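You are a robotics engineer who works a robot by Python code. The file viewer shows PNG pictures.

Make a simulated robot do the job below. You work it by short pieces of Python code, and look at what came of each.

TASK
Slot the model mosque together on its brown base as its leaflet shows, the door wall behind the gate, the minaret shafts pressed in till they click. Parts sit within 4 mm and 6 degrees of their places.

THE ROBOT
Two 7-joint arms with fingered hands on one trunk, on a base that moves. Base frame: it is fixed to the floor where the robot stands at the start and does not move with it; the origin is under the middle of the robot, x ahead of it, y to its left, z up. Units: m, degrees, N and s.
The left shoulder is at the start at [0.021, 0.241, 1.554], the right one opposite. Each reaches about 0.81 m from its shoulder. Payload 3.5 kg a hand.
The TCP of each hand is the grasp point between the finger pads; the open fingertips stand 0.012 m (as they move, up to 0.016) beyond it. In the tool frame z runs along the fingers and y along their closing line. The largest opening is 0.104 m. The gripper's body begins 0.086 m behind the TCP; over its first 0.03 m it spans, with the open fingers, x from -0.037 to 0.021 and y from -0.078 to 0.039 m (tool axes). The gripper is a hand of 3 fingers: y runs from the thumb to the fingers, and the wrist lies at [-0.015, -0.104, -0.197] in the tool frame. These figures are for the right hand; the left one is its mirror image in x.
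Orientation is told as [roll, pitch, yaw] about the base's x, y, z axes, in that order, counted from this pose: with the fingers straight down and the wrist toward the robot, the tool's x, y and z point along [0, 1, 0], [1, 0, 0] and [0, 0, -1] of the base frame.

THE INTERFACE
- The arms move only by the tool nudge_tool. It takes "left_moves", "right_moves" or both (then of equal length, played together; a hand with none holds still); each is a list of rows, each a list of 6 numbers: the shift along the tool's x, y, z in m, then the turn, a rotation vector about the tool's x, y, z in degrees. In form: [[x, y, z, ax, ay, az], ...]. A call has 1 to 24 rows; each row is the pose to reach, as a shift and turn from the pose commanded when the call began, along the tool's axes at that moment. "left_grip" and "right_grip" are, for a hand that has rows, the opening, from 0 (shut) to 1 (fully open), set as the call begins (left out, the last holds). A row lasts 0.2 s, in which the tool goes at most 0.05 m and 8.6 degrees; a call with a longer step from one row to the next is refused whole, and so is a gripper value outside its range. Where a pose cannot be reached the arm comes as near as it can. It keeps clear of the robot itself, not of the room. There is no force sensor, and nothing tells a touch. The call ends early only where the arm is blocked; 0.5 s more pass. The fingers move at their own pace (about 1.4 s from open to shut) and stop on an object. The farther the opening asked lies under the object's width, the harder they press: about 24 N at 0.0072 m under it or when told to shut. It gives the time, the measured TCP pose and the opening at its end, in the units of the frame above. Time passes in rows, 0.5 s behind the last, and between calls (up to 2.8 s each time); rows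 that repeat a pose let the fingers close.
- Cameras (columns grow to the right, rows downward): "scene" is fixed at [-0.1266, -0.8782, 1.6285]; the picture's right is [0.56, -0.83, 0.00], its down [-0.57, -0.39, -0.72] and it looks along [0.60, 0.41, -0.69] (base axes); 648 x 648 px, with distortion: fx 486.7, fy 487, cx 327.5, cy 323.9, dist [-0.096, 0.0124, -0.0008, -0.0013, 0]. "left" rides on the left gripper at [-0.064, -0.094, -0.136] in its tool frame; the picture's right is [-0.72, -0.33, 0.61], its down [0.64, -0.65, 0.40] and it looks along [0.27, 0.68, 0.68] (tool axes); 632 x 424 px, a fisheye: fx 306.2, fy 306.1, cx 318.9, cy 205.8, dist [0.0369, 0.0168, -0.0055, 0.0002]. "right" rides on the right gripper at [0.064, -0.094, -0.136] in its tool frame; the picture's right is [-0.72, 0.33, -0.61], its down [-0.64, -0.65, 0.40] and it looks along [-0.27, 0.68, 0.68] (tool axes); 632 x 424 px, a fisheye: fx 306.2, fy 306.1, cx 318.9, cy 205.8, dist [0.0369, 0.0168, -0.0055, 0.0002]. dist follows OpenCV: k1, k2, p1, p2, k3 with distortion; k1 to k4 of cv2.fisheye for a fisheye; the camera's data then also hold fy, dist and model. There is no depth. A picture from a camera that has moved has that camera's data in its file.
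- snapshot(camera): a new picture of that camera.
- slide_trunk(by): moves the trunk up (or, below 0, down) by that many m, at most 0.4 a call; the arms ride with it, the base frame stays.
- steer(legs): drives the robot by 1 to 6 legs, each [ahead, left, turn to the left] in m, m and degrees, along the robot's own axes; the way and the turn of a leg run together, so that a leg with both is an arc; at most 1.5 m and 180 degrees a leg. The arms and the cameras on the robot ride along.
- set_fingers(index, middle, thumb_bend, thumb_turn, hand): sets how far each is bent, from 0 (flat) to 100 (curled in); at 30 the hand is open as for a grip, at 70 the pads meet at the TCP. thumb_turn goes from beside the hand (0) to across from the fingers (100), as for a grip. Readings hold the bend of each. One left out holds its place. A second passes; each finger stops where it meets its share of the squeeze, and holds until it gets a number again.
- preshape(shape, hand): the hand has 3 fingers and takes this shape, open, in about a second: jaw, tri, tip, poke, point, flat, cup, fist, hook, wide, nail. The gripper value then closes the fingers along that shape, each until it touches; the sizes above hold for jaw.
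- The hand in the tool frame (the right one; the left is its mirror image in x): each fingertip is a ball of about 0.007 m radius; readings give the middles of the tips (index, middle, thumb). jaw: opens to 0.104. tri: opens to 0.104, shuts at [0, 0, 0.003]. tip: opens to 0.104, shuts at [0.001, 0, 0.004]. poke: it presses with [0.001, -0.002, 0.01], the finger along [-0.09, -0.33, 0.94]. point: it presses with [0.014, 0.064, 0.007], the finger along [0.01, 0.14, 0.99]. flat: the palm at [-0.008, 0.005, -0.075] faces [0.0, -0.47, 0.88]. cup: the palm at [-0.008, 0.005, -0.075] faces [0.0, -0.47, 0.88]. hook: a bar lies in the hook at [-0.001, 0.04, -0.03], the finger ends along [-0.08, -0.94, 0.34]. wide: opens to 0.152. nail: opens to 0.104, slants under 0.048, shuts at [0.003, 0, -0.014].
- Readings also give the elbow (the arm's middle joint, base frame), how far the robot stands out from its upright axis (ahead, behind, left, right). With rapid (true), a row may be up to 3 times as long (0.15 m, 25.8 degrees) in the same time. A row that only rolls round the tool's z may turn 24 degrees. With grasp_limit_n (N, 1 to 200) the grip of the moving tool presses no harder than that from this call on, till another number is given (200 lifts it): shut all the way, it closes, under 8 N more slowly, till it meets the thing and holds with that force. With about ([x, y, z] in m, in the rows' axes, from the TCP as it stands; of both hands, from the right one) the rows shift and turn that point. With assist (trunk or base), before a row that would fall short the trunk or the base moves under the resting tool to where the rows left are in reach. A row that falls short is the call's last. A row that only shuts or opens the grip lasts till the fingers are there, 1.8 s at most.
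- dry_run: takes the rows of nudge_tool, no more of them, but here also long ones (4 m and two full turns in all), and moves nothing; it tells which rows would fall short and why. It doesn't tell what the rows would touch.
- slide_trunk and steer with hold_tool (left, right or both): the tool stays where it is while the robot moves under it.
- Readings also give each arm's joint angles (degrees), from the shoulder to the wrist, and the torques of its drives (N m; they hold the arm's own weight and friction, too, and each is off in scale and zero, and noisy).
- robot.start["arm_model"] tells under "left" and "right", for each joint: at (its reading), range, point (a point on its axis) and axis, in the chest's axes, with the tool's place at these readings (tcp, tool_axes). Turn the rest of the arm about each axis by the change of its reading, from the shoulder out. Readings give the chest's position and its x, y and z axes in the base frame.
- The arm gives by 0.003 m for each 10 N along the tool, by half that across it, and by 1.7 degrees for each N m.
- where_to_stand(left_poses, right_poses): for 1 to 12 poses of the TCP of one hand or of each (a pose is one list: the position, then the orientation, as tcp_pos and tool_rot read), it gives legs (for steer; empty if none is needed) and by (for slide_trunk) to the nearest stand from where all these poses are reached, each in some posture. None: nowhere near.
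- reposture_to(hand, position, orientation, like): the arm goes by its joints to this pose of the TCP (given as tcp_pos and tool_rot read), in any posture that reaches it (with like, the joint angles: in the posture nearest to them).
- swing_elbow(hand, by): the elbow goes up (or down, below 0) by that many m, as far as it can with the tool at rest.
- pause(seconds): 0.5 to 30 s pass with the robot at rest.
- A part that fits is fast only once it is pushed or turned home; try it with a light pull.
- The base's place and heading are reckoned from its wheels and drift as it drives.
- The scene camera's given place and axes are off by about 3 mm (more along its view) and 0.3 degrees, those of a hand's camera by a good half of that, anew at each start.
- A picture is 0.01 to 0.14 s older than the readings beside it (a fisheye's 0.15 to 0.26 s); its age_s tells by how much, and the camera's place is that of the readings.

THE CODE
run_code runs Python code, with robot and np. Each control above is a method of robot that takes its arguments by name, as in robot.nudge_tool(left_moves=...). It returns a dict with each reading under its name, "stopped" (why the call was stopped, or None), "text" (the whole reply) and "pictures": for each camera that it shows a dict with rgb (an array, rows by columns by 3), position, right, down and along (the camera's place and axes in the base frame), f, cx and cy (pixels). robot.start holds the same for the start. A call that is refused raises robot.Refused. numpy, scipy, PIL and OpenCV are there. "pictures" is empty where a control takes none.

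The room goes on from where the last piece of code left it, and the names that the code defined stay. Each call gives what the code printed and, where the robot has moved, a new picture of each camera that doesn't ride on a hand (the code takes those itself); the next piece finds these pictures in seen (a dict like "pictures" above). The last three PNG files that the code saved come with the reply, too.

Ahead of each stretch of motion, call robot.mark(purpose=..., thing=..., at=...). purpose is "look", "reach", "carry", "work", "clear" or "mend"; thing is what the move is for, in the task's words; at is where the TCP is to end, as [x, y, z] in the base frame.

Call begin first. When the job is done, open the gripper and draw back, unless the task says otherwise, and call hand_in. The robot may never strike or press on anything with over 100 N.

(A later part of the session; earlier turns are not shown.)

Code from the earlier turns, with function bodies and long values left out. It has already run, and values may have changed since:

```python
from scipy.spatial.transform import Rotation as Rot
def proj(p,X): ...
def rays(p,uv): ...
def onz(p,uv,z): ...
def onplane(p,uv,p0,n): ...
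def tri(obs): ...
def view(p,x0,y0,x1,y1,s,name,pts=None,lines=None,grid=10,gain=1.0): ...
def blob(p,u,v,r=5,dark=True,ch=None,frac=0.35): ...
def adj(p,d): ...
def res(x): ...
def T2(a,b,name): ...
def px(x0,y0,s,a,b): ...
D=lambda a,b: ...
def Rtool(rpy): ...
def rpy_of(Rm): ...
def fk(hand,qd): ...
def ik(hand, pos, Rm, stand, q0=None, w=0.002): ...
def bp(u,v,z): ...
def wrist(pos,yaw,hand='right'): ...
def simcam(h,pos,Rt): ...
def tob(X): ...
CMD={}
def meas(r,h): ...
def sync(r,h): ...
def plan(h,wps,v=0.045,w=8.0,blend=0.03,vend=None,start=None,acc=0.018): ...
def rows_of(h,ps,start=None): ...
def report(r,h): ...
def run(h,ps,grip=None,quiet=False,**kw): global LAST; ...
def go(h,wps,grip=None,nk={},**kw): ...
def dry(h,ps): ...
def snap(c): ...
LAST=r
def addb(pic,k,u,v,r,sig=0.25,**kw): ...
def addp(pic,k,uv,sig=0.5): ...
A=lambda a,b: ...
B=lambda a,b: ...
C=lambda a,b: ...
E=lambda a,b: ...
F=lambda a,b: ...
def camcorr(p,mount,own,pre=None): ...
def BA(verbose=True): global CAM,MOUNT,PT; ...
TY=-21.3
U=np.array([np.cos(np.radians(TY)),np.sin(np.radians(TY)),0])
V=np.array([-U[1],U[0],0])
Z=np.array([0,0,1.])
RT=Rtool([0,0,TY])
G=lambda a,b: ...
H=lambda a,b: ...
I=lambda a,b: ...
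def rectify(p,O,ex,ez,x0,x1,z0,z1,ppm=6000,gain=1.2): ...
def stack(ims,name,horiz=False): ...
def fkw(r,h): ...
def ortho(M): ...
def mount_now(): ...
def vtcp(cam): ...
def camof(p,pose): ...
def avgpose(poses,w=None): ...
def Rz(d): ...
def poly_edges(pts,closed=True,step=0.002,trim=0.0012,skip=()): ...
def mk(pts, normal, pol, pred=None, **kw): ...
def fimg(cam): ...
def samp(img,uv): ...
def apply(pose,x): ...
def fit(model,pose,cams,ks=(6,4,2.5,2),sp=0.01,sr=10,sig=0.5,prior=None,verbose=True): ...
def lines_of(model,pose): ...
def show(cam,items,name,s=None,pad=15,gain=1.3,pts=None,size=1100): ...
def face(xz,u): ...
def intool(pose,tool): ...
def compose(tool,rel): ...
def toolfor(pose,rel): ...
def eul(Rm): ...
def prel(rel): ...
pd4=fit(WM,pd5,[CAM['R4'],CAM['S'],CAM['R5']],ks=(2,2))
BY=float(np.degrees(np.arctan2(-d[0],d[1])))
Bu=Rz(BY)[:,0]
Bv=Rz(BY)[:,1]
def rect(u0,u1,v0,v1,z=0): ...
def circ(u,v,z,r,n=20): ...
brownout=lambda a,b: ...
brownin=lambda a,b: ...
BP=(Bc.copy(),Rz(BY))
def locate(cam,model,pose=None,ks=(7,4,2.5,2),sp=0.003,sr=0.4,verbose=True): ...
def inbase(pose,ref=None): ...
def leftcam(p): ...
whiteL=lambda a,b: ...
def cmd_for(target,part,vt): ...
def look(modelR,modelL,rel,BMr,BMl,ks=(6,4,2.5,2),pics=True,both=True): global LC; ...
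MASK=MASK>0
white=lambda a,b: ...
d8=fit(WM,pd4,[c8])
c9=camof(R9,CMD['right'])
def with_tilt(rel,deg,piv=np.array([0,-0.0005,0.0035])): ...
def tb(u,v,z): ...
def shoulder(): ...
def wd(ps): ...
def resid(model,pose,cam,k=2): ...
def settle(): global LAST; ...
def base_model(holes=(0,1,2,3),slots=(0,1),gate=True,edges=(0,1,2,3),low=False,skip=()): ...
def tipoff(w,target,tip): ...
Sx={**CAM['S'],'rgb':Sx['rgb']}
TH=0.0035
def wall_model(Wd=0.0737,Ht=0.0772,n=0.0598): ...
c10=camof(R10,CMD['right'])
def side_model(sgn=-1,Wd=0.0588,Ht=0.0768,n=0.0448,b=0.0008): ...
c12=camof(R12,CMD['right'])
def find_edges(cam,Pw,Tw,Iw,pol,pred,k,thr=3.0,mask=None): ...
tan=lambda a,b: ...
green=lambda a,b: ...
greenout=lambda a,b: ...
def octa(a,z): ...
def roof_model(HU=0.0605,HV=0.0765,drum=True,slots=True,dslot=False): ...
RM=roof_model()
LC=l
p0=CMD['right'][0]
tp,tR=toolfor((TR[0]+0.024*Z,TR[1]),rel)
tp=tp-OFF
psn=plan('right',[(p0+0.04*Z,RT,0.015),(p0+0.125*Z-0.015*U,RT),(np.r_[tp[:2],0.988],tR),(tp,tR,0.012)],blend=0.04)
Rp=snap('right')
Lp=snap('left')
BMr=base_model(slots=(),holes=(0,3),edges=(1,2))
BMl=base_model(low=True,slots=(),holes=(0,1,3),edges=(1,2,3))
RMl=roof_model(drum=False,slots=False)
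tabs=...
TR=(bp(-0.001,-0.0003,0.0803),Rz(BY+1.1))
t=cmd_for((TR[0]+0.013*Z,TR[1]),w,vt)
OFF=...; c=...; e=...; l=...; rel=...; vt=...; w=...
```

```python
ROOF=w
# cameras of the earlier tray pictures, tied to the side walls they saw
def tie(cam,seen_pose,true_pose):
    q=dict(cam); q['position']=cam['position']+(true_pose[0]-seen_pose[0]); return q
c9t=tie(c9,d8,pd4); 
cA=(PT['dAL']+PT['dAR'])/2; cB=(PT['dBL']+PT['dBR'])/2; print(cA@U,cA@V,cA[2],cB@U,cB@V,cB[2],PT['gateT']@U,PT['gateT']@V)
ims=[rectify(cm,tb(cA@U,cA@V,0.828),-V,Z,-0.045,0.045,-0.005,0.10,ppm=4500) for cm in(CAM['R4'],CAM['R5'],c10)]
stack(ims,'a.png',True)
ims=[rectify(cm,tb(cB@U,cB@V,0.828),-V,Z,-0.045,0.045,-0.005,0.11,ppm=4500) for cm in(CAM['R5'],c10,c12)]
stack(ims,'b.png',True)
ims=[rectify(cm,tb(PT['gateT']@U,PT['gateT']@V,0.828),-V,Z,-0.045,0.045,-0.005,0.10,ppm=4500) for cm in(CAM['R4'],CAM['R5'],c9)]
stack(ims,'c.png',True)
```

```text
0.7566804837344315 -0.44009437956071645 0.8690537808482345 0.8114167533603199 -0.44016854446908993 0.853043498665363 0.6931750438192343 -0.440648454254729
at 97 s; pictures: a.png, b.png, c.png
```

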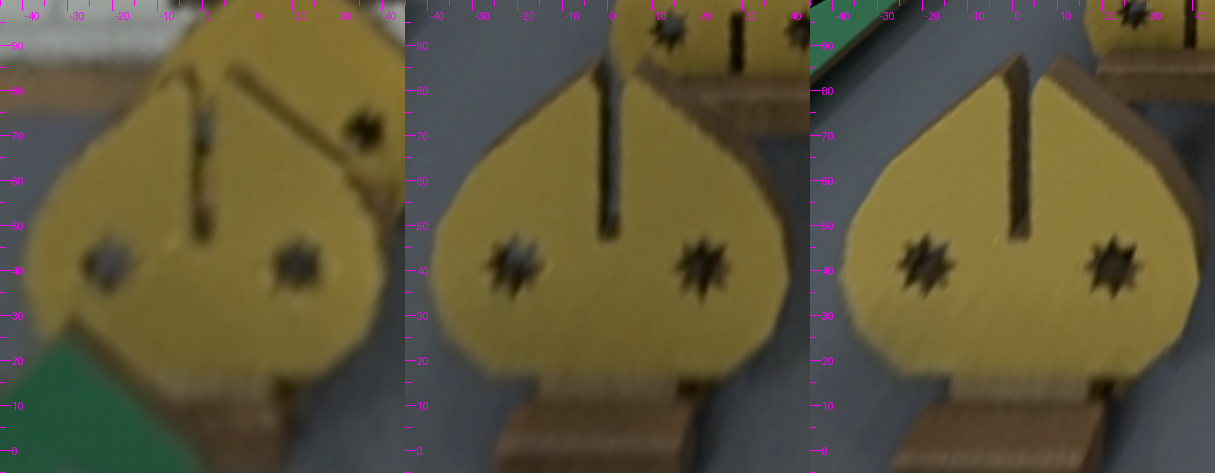

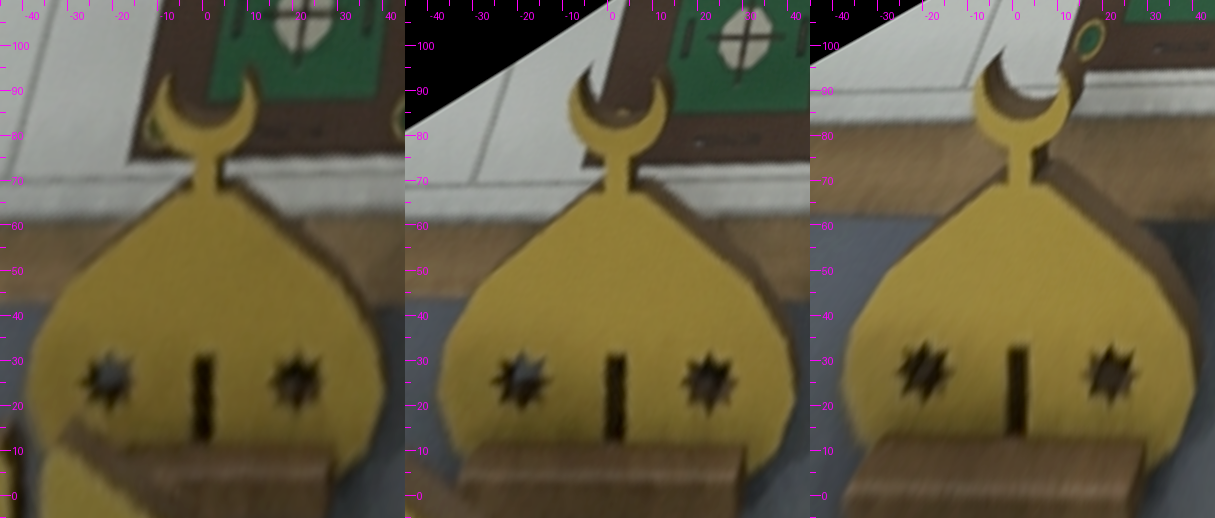

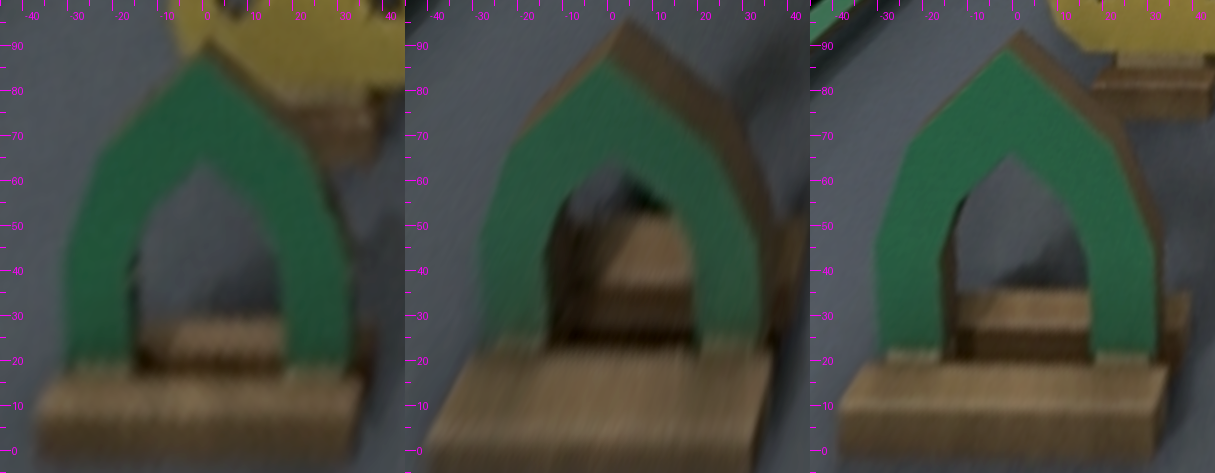

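```python
yellow=lambda a,b:(a[:,0]>a[:,2]*1.7)&(a[:,1]>a[:,2]*1.55)&(a[:,1]>0.76*a[:,0])
HALF=[(0.026,0),(0.0361,0.0102),(0.0396,0.0217),(0.0376,0.0337),(0.0301,0.0477),(0.0041,0.0672)]
def dome_model(kind,sgn=-1):
    f=(lambda q:face(q,-TH/2)) if sgn<0 else (lambda q:face([(-x,z) for x,z in q],TH/2))
    mir=[(-x,z) for x,z in HALF[::-1]]
    if kind=='A':
        o=[(0.016,0)]+HALF+[(0.00225,0.0635),(0.00225,0.030),(-0.00225,0.030),(-0.00225,0.0635)]+mir+[(-0.016,0)]
        return [mk(f(o),(sgn,0,0),'first',yellow,closed=False,step=0.0015)]
    o=mir+[(-0.004,0),(-0.00225,0.004),(-0.00225,0.031),(0.00225,0.031),(0.00225,0.004),(0.004,0)]+HALF
    return [mk(f(o),(sgn,0,0),'first',yellow,closed=False,step=0.0015)]
DA=dome_model('A'); DAl=dome_model('A',1); DB=dome_model('B')
pa=fit(DA,(tb(0.7584,-0.4401,0.8443),Rz(TY)),[CAM['R5'],Sx,CAM['R4']],ks=(3,2,2),sp=0.002,sr=2); print(pa[0]@U,pa[0]@V,pa[0][2],eul(pa[1]))
ga=pa[0]+pa[1]@np.array([0,0,0.048])+0.0012*U
robot.mark(purpose='clear',thing='roof',at=[float(x) for x in CMD['right'][0]+0.05*Z])
r=run('right',[CMD['right']],grip=0.63)
p,Rc=CMD['right']
r=go('right',[(p+0.042*Z,Rc)],v=0.03,vend=0.02)
robot.mark(purpose='reach',thing='lower dome plate',at=[float(x) for x in ga])
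psn=plan('right',[(p+0.052*Z-0.06*Bv+0.02*Bu,Rc),(tb(0.72,-0.26,0.995),RT),(ga+0.09*Z,RT),(ga+0.035*Z,RT,0.025),(ga,RT,0.012)],blend=0.04)
print(len(psn),wd(psn))
r=run('right',psn,grip=0.2); settle()
R16=snap('right'); c16=camof(R16,CMD['right']); c16['mask']=MASK
a16=fit(DA,pa,[c16],ks=(6,4,2,2),sp=0.003,sr=2); print((a16[0]-pa[0])*1000,eul(a16[1])); prel(intool((a16[0]+a16[1]@[0,0,0.0515],a16[1]),CMD['right']))
view(R16,0,0,632,424,2,'a.png',gain=1.2,grid=20); show(c16,[(DA,a16)],'b.png')
```

```text
fit n [164, 164, 163] mad px [0.24, 0.18, 0.26] sd mm [0.22 0.13 0.26] deg [0.18 0.19 0.13]
0.7587389762797929 -0.43994294296578773 0.8438466370725143 [  0.0379   0.096  -21.0121]
t=98.4 right stop=None cmd=[ 0.5653 -0.1805  0.9408] rpy=[ -1.    0.  -12.3] err(mm)=[-1.6  0.2 -0.8] rot err=[-0.1  0.2 -0. ] w=0.0656 q=[60.6, 18.5, -85.2, 101.9, 22.3, -98.5, 98.9] elbow=[0.4363, -0.4491, 1.1505]
t=99.3 right stop=None cmd=[ 0.5653 -0.1805  0.9828] rpy=[ -1.    0.  -12.3] err(mm)=[-1.8  1.2  0. ] rot err=[-0.1  0.2 -0. ] w=0.0654 q=[64.5, 18.8, -82.5, 106.4, 26.6, -103.8, 98.2] elbow=[0.4467, -0.4481, 1.1685]
17 [0.38 0.37 0.35 0.33 0.32 0.31 0.31 0.32 0.33 0.34 0.35 0.37 0.39 0.4  0.41 0.42 0.42]
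t=103.1 right stop=None cmd=[ 0.5483 -0.686   0.8918] rpy=[  0.    0.  -21.3] err(mm)=[ 0.1 -0.6  0.5] rot err=[ 0.   0.1 -0.1] w=0.0202 q=[44.2, 88.3, -84.3, 98.0, 26.1, -29.8, 87.0] elbow=[0.2464, -0.7094, 1.2832]
t=103.6 right stop=None cmd=[ 0.5483 -0.686   0.8918] rpy=[  0.    0.  -21.3] err(mm)=[-1.7  0.4  0.2] rot err=[-0.2  0.2  0.1] w=0.0202 q=[44.2, 88.3, -84.3, 98.1, 26.0, -29.9, 87.0] elbow=[0.2464, -0.7094, 1.2832]
  fit n [50] mad px [0.23] sd mm [1.05 0.94 2.51] deg [0.99 0.41 0.6 ]
[ 1.0316 -0.9023  0.8369] [ -0.5645  -0.864  -21.0641]
  in hand: pos(mm; u,v,z) [-0.77  0.07  4.33] rot [-0.56 -0.86  0.24]
at 104 s; pictures: scene, a.png, b.png
```

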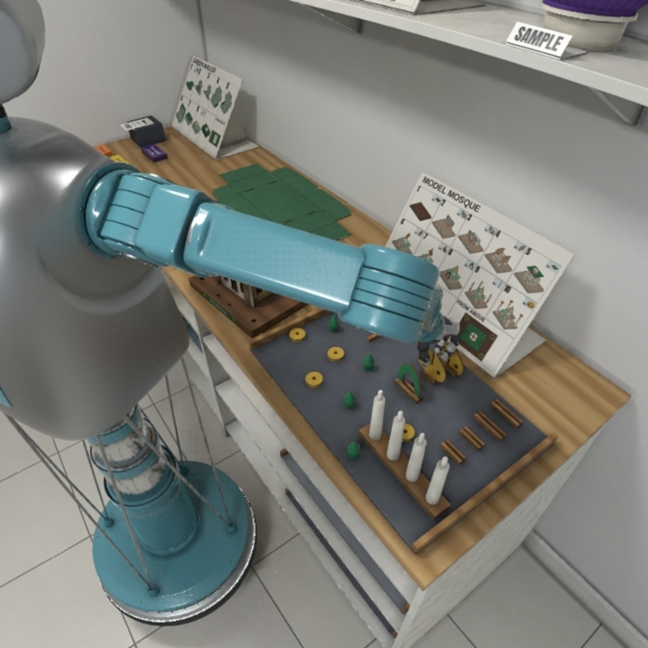

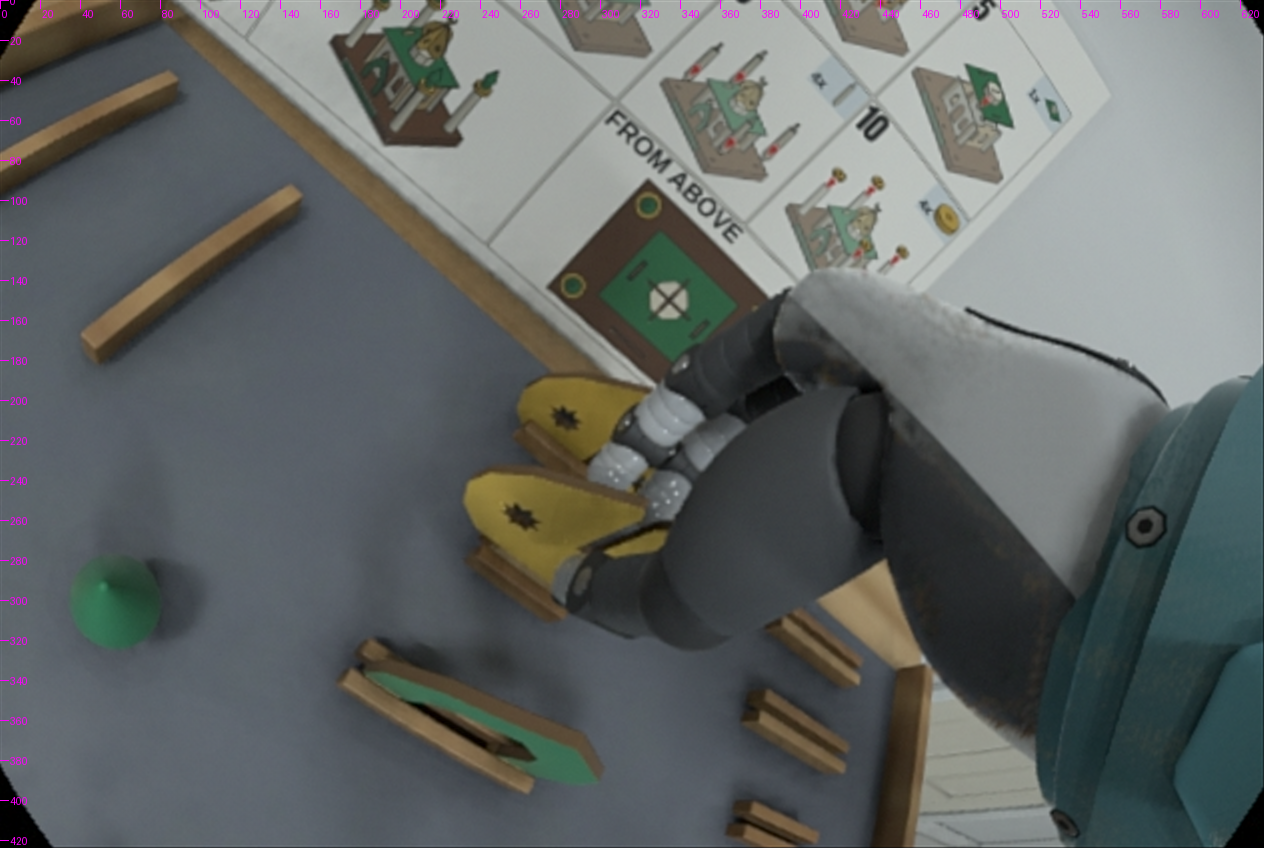

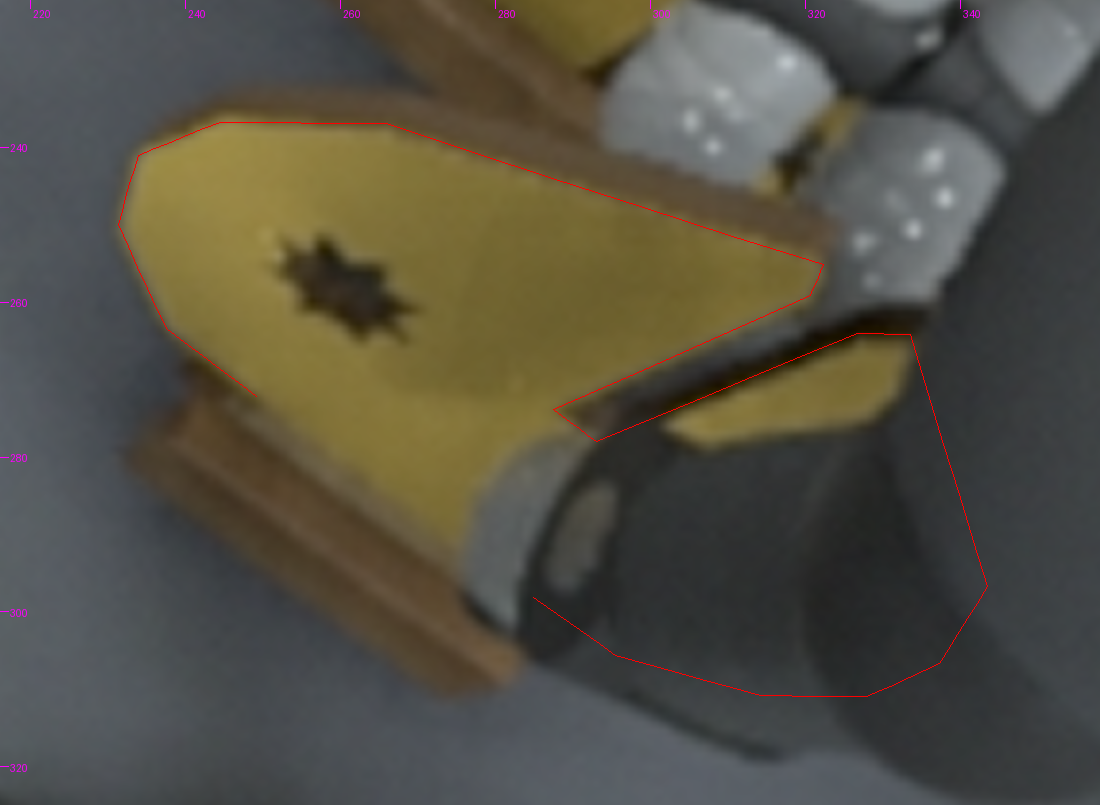

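```python
r=run('right',[CMD['right']],grip=0,grasp_limit_n=14); print(LAST['right_fingertips'])
R17=snap('right'); c17=camof(R17,CMD['right'])
a17=fit(DA,a16,[c17],sp=0.002,sr=2); rel=intool(a17,CMD['right']); prel(rel)
rel=with_tilt(rel,2.0)
OFF=np.array([0.0,0.0022,-0.001])
TA=(ROOF[0]+ROOF[1]@[0,0,0.0221],Rz(BY+inbase(ROOF)[1][2]+90))
tp,tR=toolfor((TA[0]+0.029*Z,TA[1]),rel); tp=tp-OFF; print(tp,rpy_of(tR))
p0=CMD['right'][0]
psn=plan('right',[(p0+0.025*Z,RT,0.015),(p0+0.125*Z,RT),(tb(0.69,-0.2,1.04),Rtool([0,0,30])),(np.r_[tp[:2],1.043],tR),(tp,tR,0.012)],blend=0.05)
print(len(psn),wd(psn)); dry('right',psn)
robot.mark(purpose='carry',thing='lower dome plate',at=[float(x) for x in tp-0.029*Z])
r=run('right',psn); settle(); print(LAST['right_fingertips'])
Rp=snap('right'); Lp=snap('left')
view(Rp,0,0,632,424,2,'a.png',gain=1.2,grid=20); view(Lp,420,30,600,200,6,'b.png',gain=1.2,grid=20)
```

```text
t=104.9 right stop=None cmd=[ 0.5483 -0.686   0.8918] rpy=[  0.    0.  -21.3] err(mm)=[-1.5  0.2 -0.2] rot err=[-0.2  0.2  0.1] w=0.0013 q=[44.2, 88.3, -84.3, 98.0, 26.0, -29.9, 87.1] elbow=[0.2497, -0.7096, 1.2756]
[[0.0047, 0.0072, 0.0041], [-0.0107, 0.0076, 0.004], [0.0004, -0.0071, 0.0008]]
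  fit n [88] mad px [0.19] sd mm [0.15 0.23 0.38] deg [0.31 0.2  0.15]
  in hand: pos(mm; u,v,z) [ -0.68  -0.47 -46.86] rot [-0.85 -1.19 -2.04]
[ 0.562  -0.182   1.0236] [ 0.8893 -2.0307 80.2123]
18 [0.42 0.41 0.39 0.37 0.35 0.34 0.33 0.33 0.33 0.33 0.33 0.34 0.35 0.36 0.38 0.4  0.41 0.41]
every row is in reach
right fingertips at the last pose, as now bent (base frame): [[0.556, -0.174, 1.019], [0.572, -0.177, 1.018], [0.559, -0.189, 1.02]]
t=109.5 right stop=None cmd=[ 0.562  -0.182   1.0236] rpy=[ 0.9 -2.  80.2] err(mm)=[-1.8  0.4 -2. ] rot err=[ 0.1 -0.1  0.2] w=0.0006 q=[67.7, 38.1, -73.3, 102.6, 80.0, -56.4, -13.9] elbow=[0.4336, -0.5451, 1.2023]
t=110.0 right stop=None cmd=[ 0.562  -0.182   1.0236] rpy=[ 0.9 -2.  80.2] err(mm)=[-1.7  0.3 -1.8] rot err=[ 0.1 -0.1  0.2] w=0.0005 q=[67.6, 38.1, -73.2, 102.7, 79.9, -56.3, -13.9] elbow=[0.4336, -0.5451, 1.2023]
[[0.0047, 0.0072, 0.0041], [-0.0108, 0.0064, 0.0039], [-0.0004, -0.0059, 0.0018]]
at 110 s; pictures: scene, a.png, b.png
```

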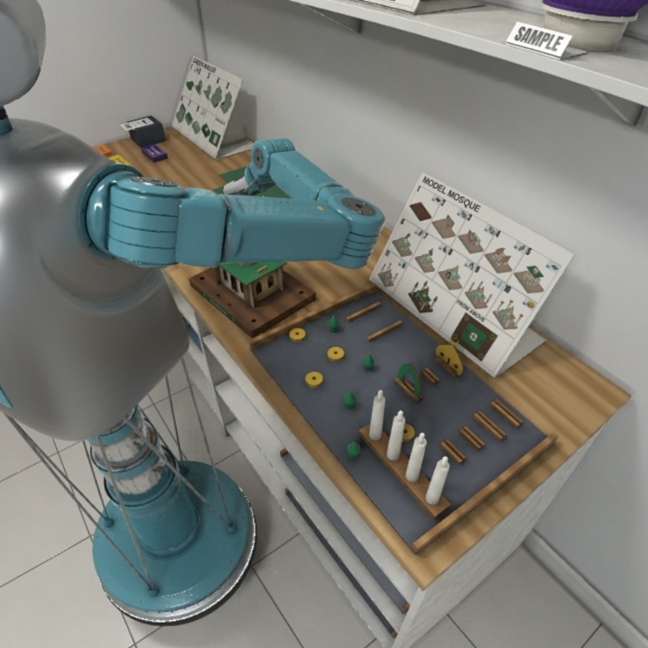

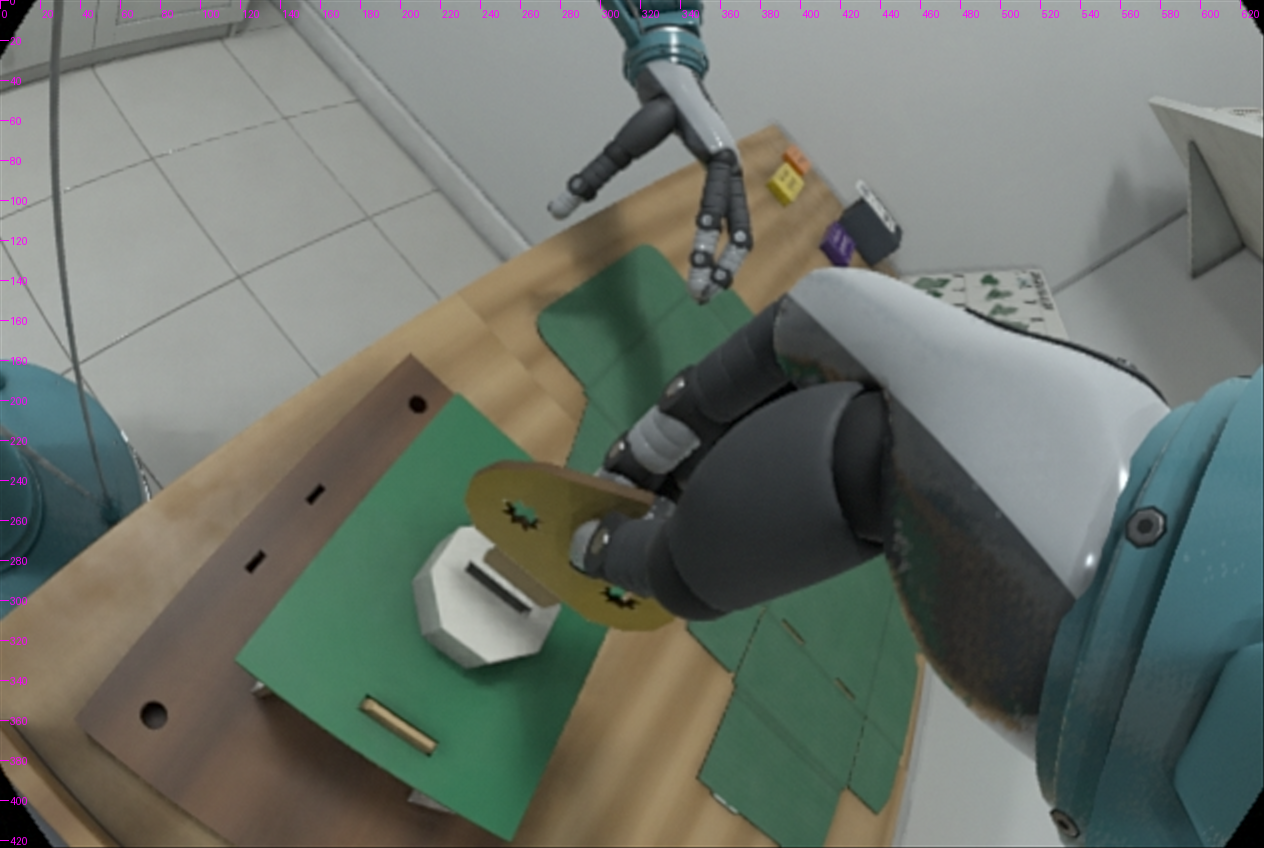

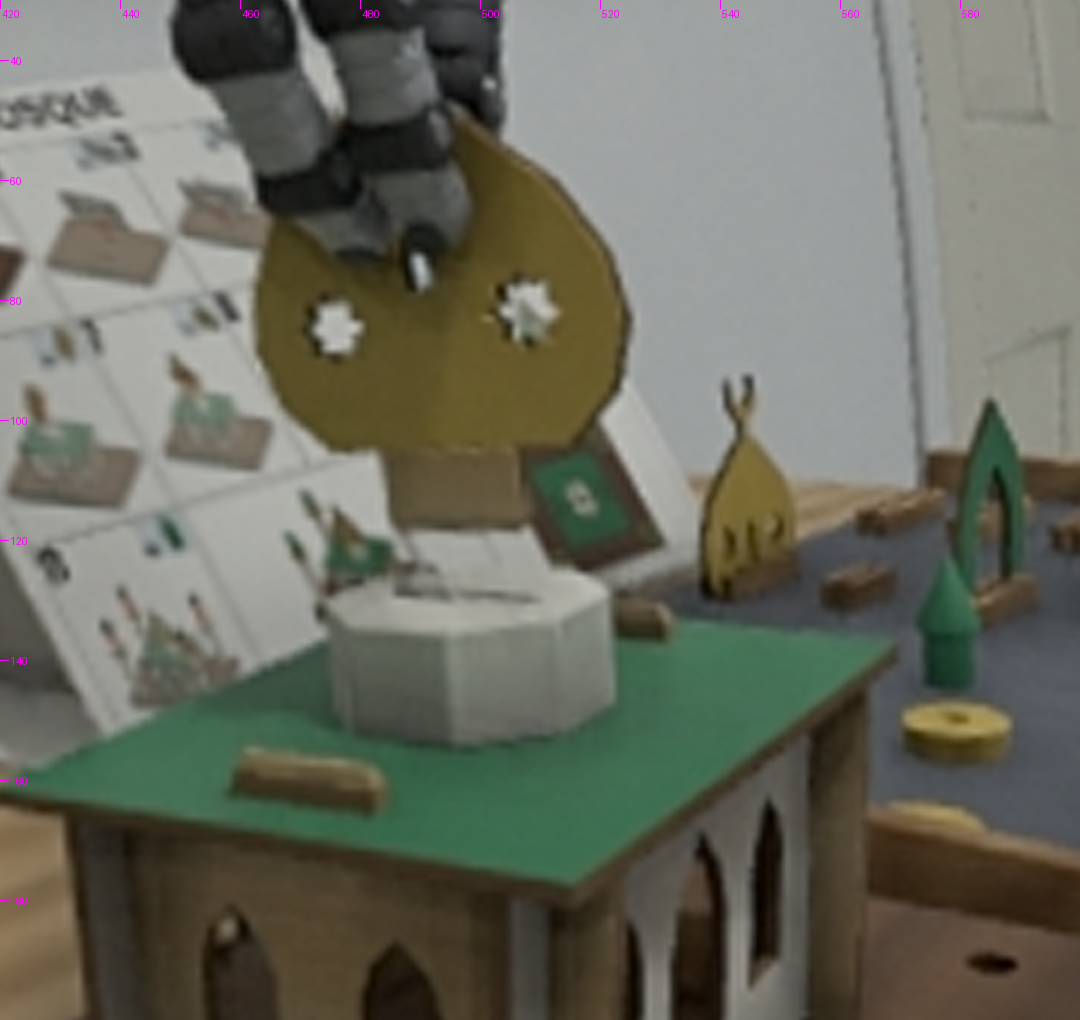

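```python
tanany=lambda a,b:(a[:,0]>a[:,2]*1.25)&(a[:,1]>a[:,2]*1.15)
def tabm(sgn,hw=0.0148,ln=0.016):
    f=(lambda q:face(q,-TH/2)) if sgn<0 else (lambda q:face([(-x,z) for x,z in q],TH/2))
    return [mk(f([(-hw,-0.001),(-hw,-0.012)]),(sgn,0,0),'first',tanany,closed=False,step=0.0015),mk(f([(hw,-0.012),(hw,-0.001)]),(sgn,0,0),'first',tanany,closed=False,step=0.0015)]
DA2=DA+tabm(-1); DAl2=DAl+tabm(1)
BMr=base_model(slots=(),holes=(0,1),edges=(0,2,3)[1:]); RM2=roof_model(slots=False,dslot=True)
def look2(modelR,modelL,rel,BMr,ks=(6,4,2,2),pics=True,roof=True):
    global LC,ROOF
    Rp=snap('right'); Lp=snap('left')
    c=camof(Rp,(CMD['right'][0]+OFF,CMD['right'][1]))
    Q=intool(ROOF,BP)
    RMb=[dict(e,P=Q[0]+e['P']@Q[1].T,T=e['T']@Q[1].T,I=e['I']@Q[1].T,line=Q[0]+e['line']@Q[1].T) for e in RM2] if roof else []
    c=locate(c,BMr+RMb); l=locate(leftcam(Lp),BMl,ks=(3,2,2),verbose=False); LC=l
    if roof:
        ROOF=fit([RM2,RMl],ROOF,[c,l],ks=(2,2),sp=0.002,sr=1); print('roof',inbase(ROOF))
    vt=vtcp(c); print('tool err',((vt[0]-CMD['right'][0])*1000).round(2),np.degrees(Rot.from_matrix(vt[1]@CMD['right'][1].T).as_rotvec()).round(2))
    w=fit([modelR,modelL],compose(vt,rel),[c,l],ks=ks); print('part (both)',inbase(w))
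    w1=fit(modelR,w,[c],ks=(2,2),sp=0.003,sr=3); print('part (right)',inbase(w1))
    prel(intool(w,vt))
    if pics: show(c,[(RM2,ROOF),(modelR,w)],'a.png'); show(l,[(RMl,ROOF),(modelL,w)],'b.png')
    return c,l,vt,w
c,l,vt,w=look2(DA2,DAl2,rel,BMr)
TA=(ROOF[0]+ROOF[1]@[0,0,0.0221],ROOF[1]@Rz(90)); print(inbase(w,TA))
stack([rectify(l,w[0]+TH/2*w[1][:,0],-w[1][:,1],w[1][:,2],-0.045,0.045,-0.025,0.07,ppm=6000),rectify(c,TA[0],-TA[1][:,1],TA[1][:,0],-0.03,0.03,-0.03,0.03,ppm=9000)],'c.png',True)
```

```text
fit n [354] mad px [0.22] sd mm [0.05 0.09 0.14] deg [0.05 0.06 0.04]
   model seen off by [-0.82  0.    1.32] [-0.27  0.35 -0.07]
  fit n [232, 138] mad px [0.31, 0.07] sd mm [0.05 0.05 0.06] deg [0.06 0.06 0.06]
roof (array([ 0.43,  0.01, 79.67]), array([-0.02, -0.17,  0.29]))
tool err [-0.25  1.35 -2.31] [ 0.27 -0.35  0.07]
  fit n [90, 108] mad px [0.29, 0.54] sd mm [0.09 0.1  0.11] deg [0.15 0.18 0.15]
part (both) (array([  0.43,  -0.09, 129.54]), array([ 1.02,  0.71, 90.06]))
  fit n [95] mad px [0.21] sd mm [0.17 0.16 0.35] deg [0.17 0.2  0.16]
part (right) (array([  0.08,  -0.34, 130.2 ]), array([ 0.91,  0.19, 89.63]))
  in hand: pos(mm; u,v,z) [ -2.55  -0.29 -46.63] rot [ 0.32  3.04 -2.75]
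(array([-0.12, -0.15, 27.77]), array([ 1.2 ,  0.7 , -0.23]))
at 110 s; pictures: a.png, b.png, c.png
```

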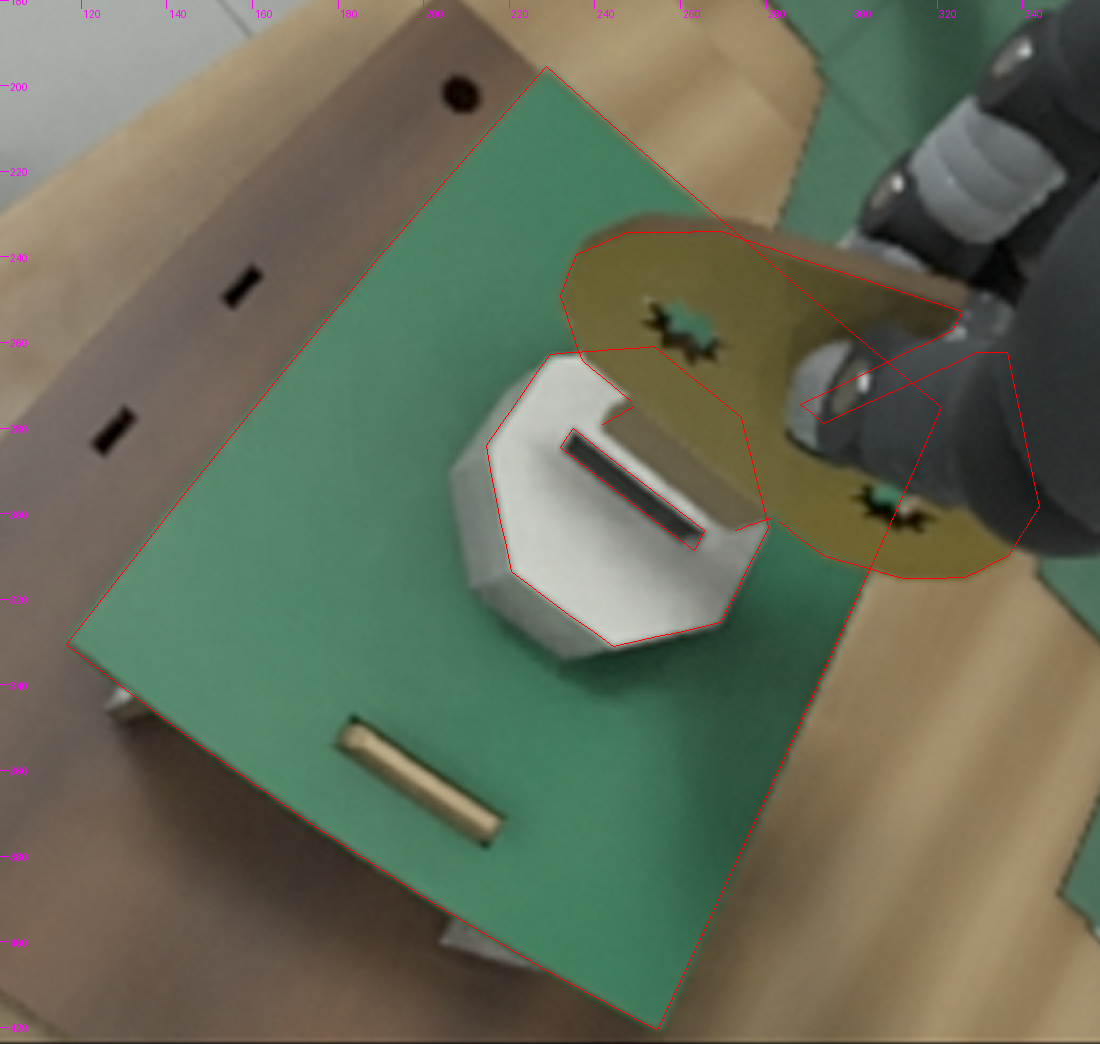

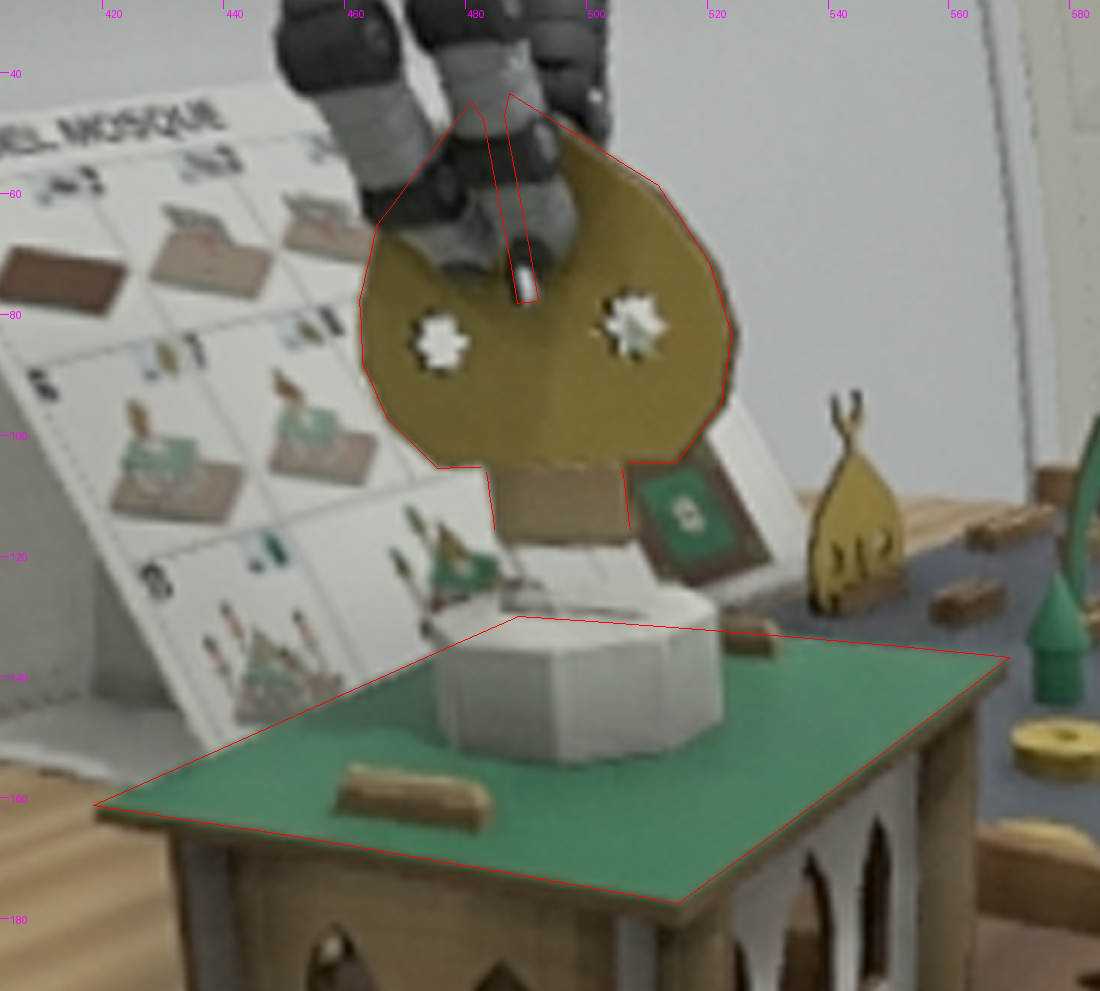

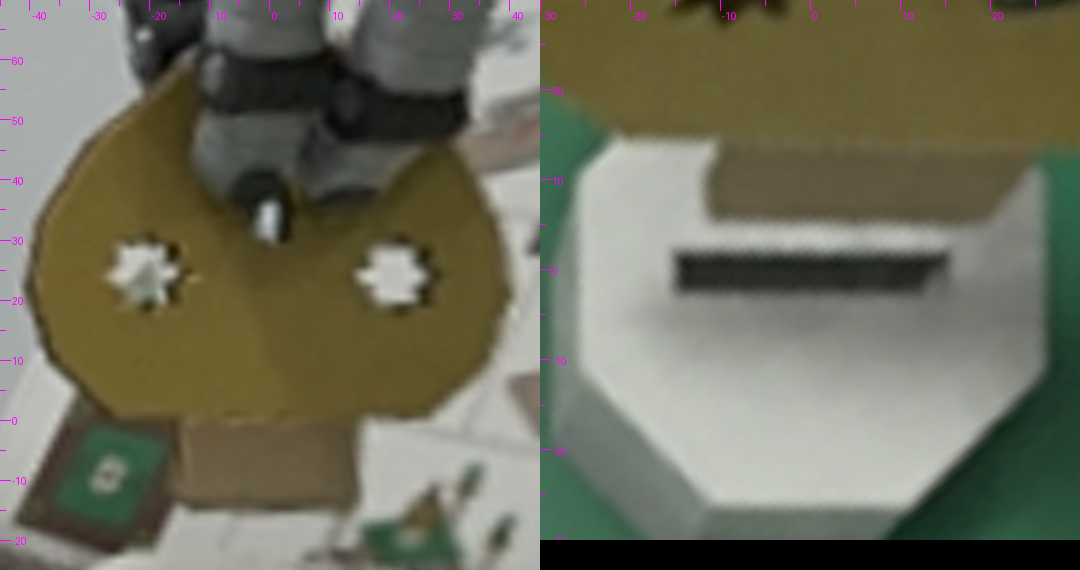

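```python
TA=(ROOF[0]+ROOF[1]@[0.0001,-0.0002,0.0221],ROOF[1]@Rz(90))
OFF=vt[0]-CMD['right'][0]; rel=intool(w,vt)
t=cmd_for((TA[0]+0.0175*Z,TA[1]),w,vt)
robot.mark(purpose='work',thing='lower dome plate into the drum',at=[float(x) for x in t[0]-0.0175*Z])
r=go('right',[(t[0],t[1],0.005),(t[0]-0.0085*Z,t[1],0.003)],v=0.005,w=2,vend=0.002,blend=0.001); settle()
c,l,vt,w=look2(DA2,DAl2,rel,BMr,ks=(4,3,2),pics=False); e=inbase(w,TA); print(e)
if e[0][2]<10.8 and np.abs(e[1][:2]).max()<3:
    OFF=vt[0]-CMD['right'][0]; rel=intool(w,vt); p,Rc=CMD['right']
    r=go('right',[(p-(e[0][2]/1000+0.0008)*Z,Rc)],v=0.004,vend=0.002); settle()
    c,l,vt,w=look2(DA,DAl,rel,BMr,ks=(4,3,2),pics=False); e=inbase(w,TA); print(e)
view(l,440,50,580,190,7,'a.png',gain=1.2); show(c,[(RM2,ROOF)],'b.png')
```

```text
t=111.3 right stop=None cmd=[ 0.561  -0.1824  1.0048] rpy=[-0.3 -2.7 80.5] err(mm)=[-2.1  1.3 -1.9] rot err=[-0.3  0.1  0.4] w=0.0 q=[65.8, 38.2, -75.0, 102.1, 77.8, -53.3, -15.1] elbow=[0.4288, -0.5468, 1.1956]
t=111.8 right stop=None cmd=[ 0.561  -0.1824  1.0048] rpy=[-0.3 -2.7 80.5] err(mm)=[-2.   1.2 -1.7] rot err=[-0.3  0.1  0.4] w=0.0 q=[65.8, 38.2, -75.0, 102.2, 77.8, -53.3, -15.1] elbow=[0.427, -0.5459, 1.1986]
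  fit n [327] mad px [0.23] sd mm [0.05 0.08 0.12] deg [0.05 0.05 0.03]
   model seen off by [-0.17 -0.91 -0.1 ] [-0.09 -0.05 -0.28]
  fit n [204, 138] mad px [0.31, 0.12] sd mm [0.05 0.06 0.06] deg [0.06 0.06 0.06]
roof (array([ 0.39, -0.03, 79.58]), array([-0.05, -0.18,  0.24]))
tool err [ 0.05  2.02 -2.21] [0.09 0.05 0.28]
  fit n [91, 104] mad px [0.25, 0.51] sd mm [0.1  0.1  0.11] deg [0.15 0.18 0.14]
part (both) (array([  0.5 ,  -0.45, 111.  ]), array([-0.73,  0.35, 90.54]))
  fit n [92] mad px [0.22] sd mm [0.17 0.16 0.34] deg [0.16 0.21 0.16]
part (right) (array([  0.5 ,  -0.4 , 110.97]), array([-0.77,  0.28, 90.28]))
  in hand: pos(mm; u,v,z) [ -3.33  -0.42 -46.47] rot [-0.58  3.1  -2.71]
(array([-0.27, -0.07,  9.23]), array([-0.55,  0.33,  0.25]))
t=112.9 right stop=None cmd=[ 0.561  -0.1824  0.9948] rpy=[-0.3 -2.7 80.5] err(mm)=[-1.1  0.3 -1.3] rot err=[-0.3  0.1  0.4] w=0.0 q=[64.9, 37.9, -75.3, 101.3, 77.3, -52.4, -16.0] elbow=[0.4276, -0.5438, 1.1925]
t=113.4 right stop=None cmd=[ 0.561  -0.1824  0.9948] rpy=[-0.3 -2.7 80.5] err(mm)=[-1.1  0.2 -1.3] rot err=[-0.3  0.1  0.4] w=0.0 q=[64.9, 38.0, -75.3, 101.3, 77.3, -52.4, -16.0] elbow=[0.4276, -0.5438, 1.1925]
  fit n [311] mad px [0.21] sd mm [0.05 0.08 0.12] deg [0.05 0.05 0.03]
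   model seen off by [-0.41  0.1  -0.29] [-0.12  0.01 -0.25]
  fit n [188, 136] mad px [0.26, 0.08] sd mm [0.05 0.06 0.06] deg [0.06 0.06 0.05]
roof (array([ 0.38, -0.09, 79.61]), array([-0.07, -0.17,  0.18]))
tool err [ 0.43  1.6  -1.92] [ 0.12 -0.01  0.25]
  fit n [86, 88] mad px [0.21, 0.69] sd mm [0.12 0.1  0.12] deg [0.15 0.21 0.14]
part (both) (array([  0.95,  -0.5 , 101.42]), array([-0.71, -0.02, 90.55]))
  fit n [86] mad px [0.2] sd mm [0.18 0.17 0.34] deg [0.17 0.23 0.16]
part (right) (array([  0.84,  -0.56, 101.52]), array([-0.72, -0.15, 90.33]))
  in hand: pos(mm; u,v,z) [ -3.08  -0.37 -46.32] rot [-0.51  2.79 -2.67]
(array([-0.32, -0.48, -0.36]), array([-0.53, -0.04,  0.26]))
at 113 s; pictures: scene, a.png, b.png
```

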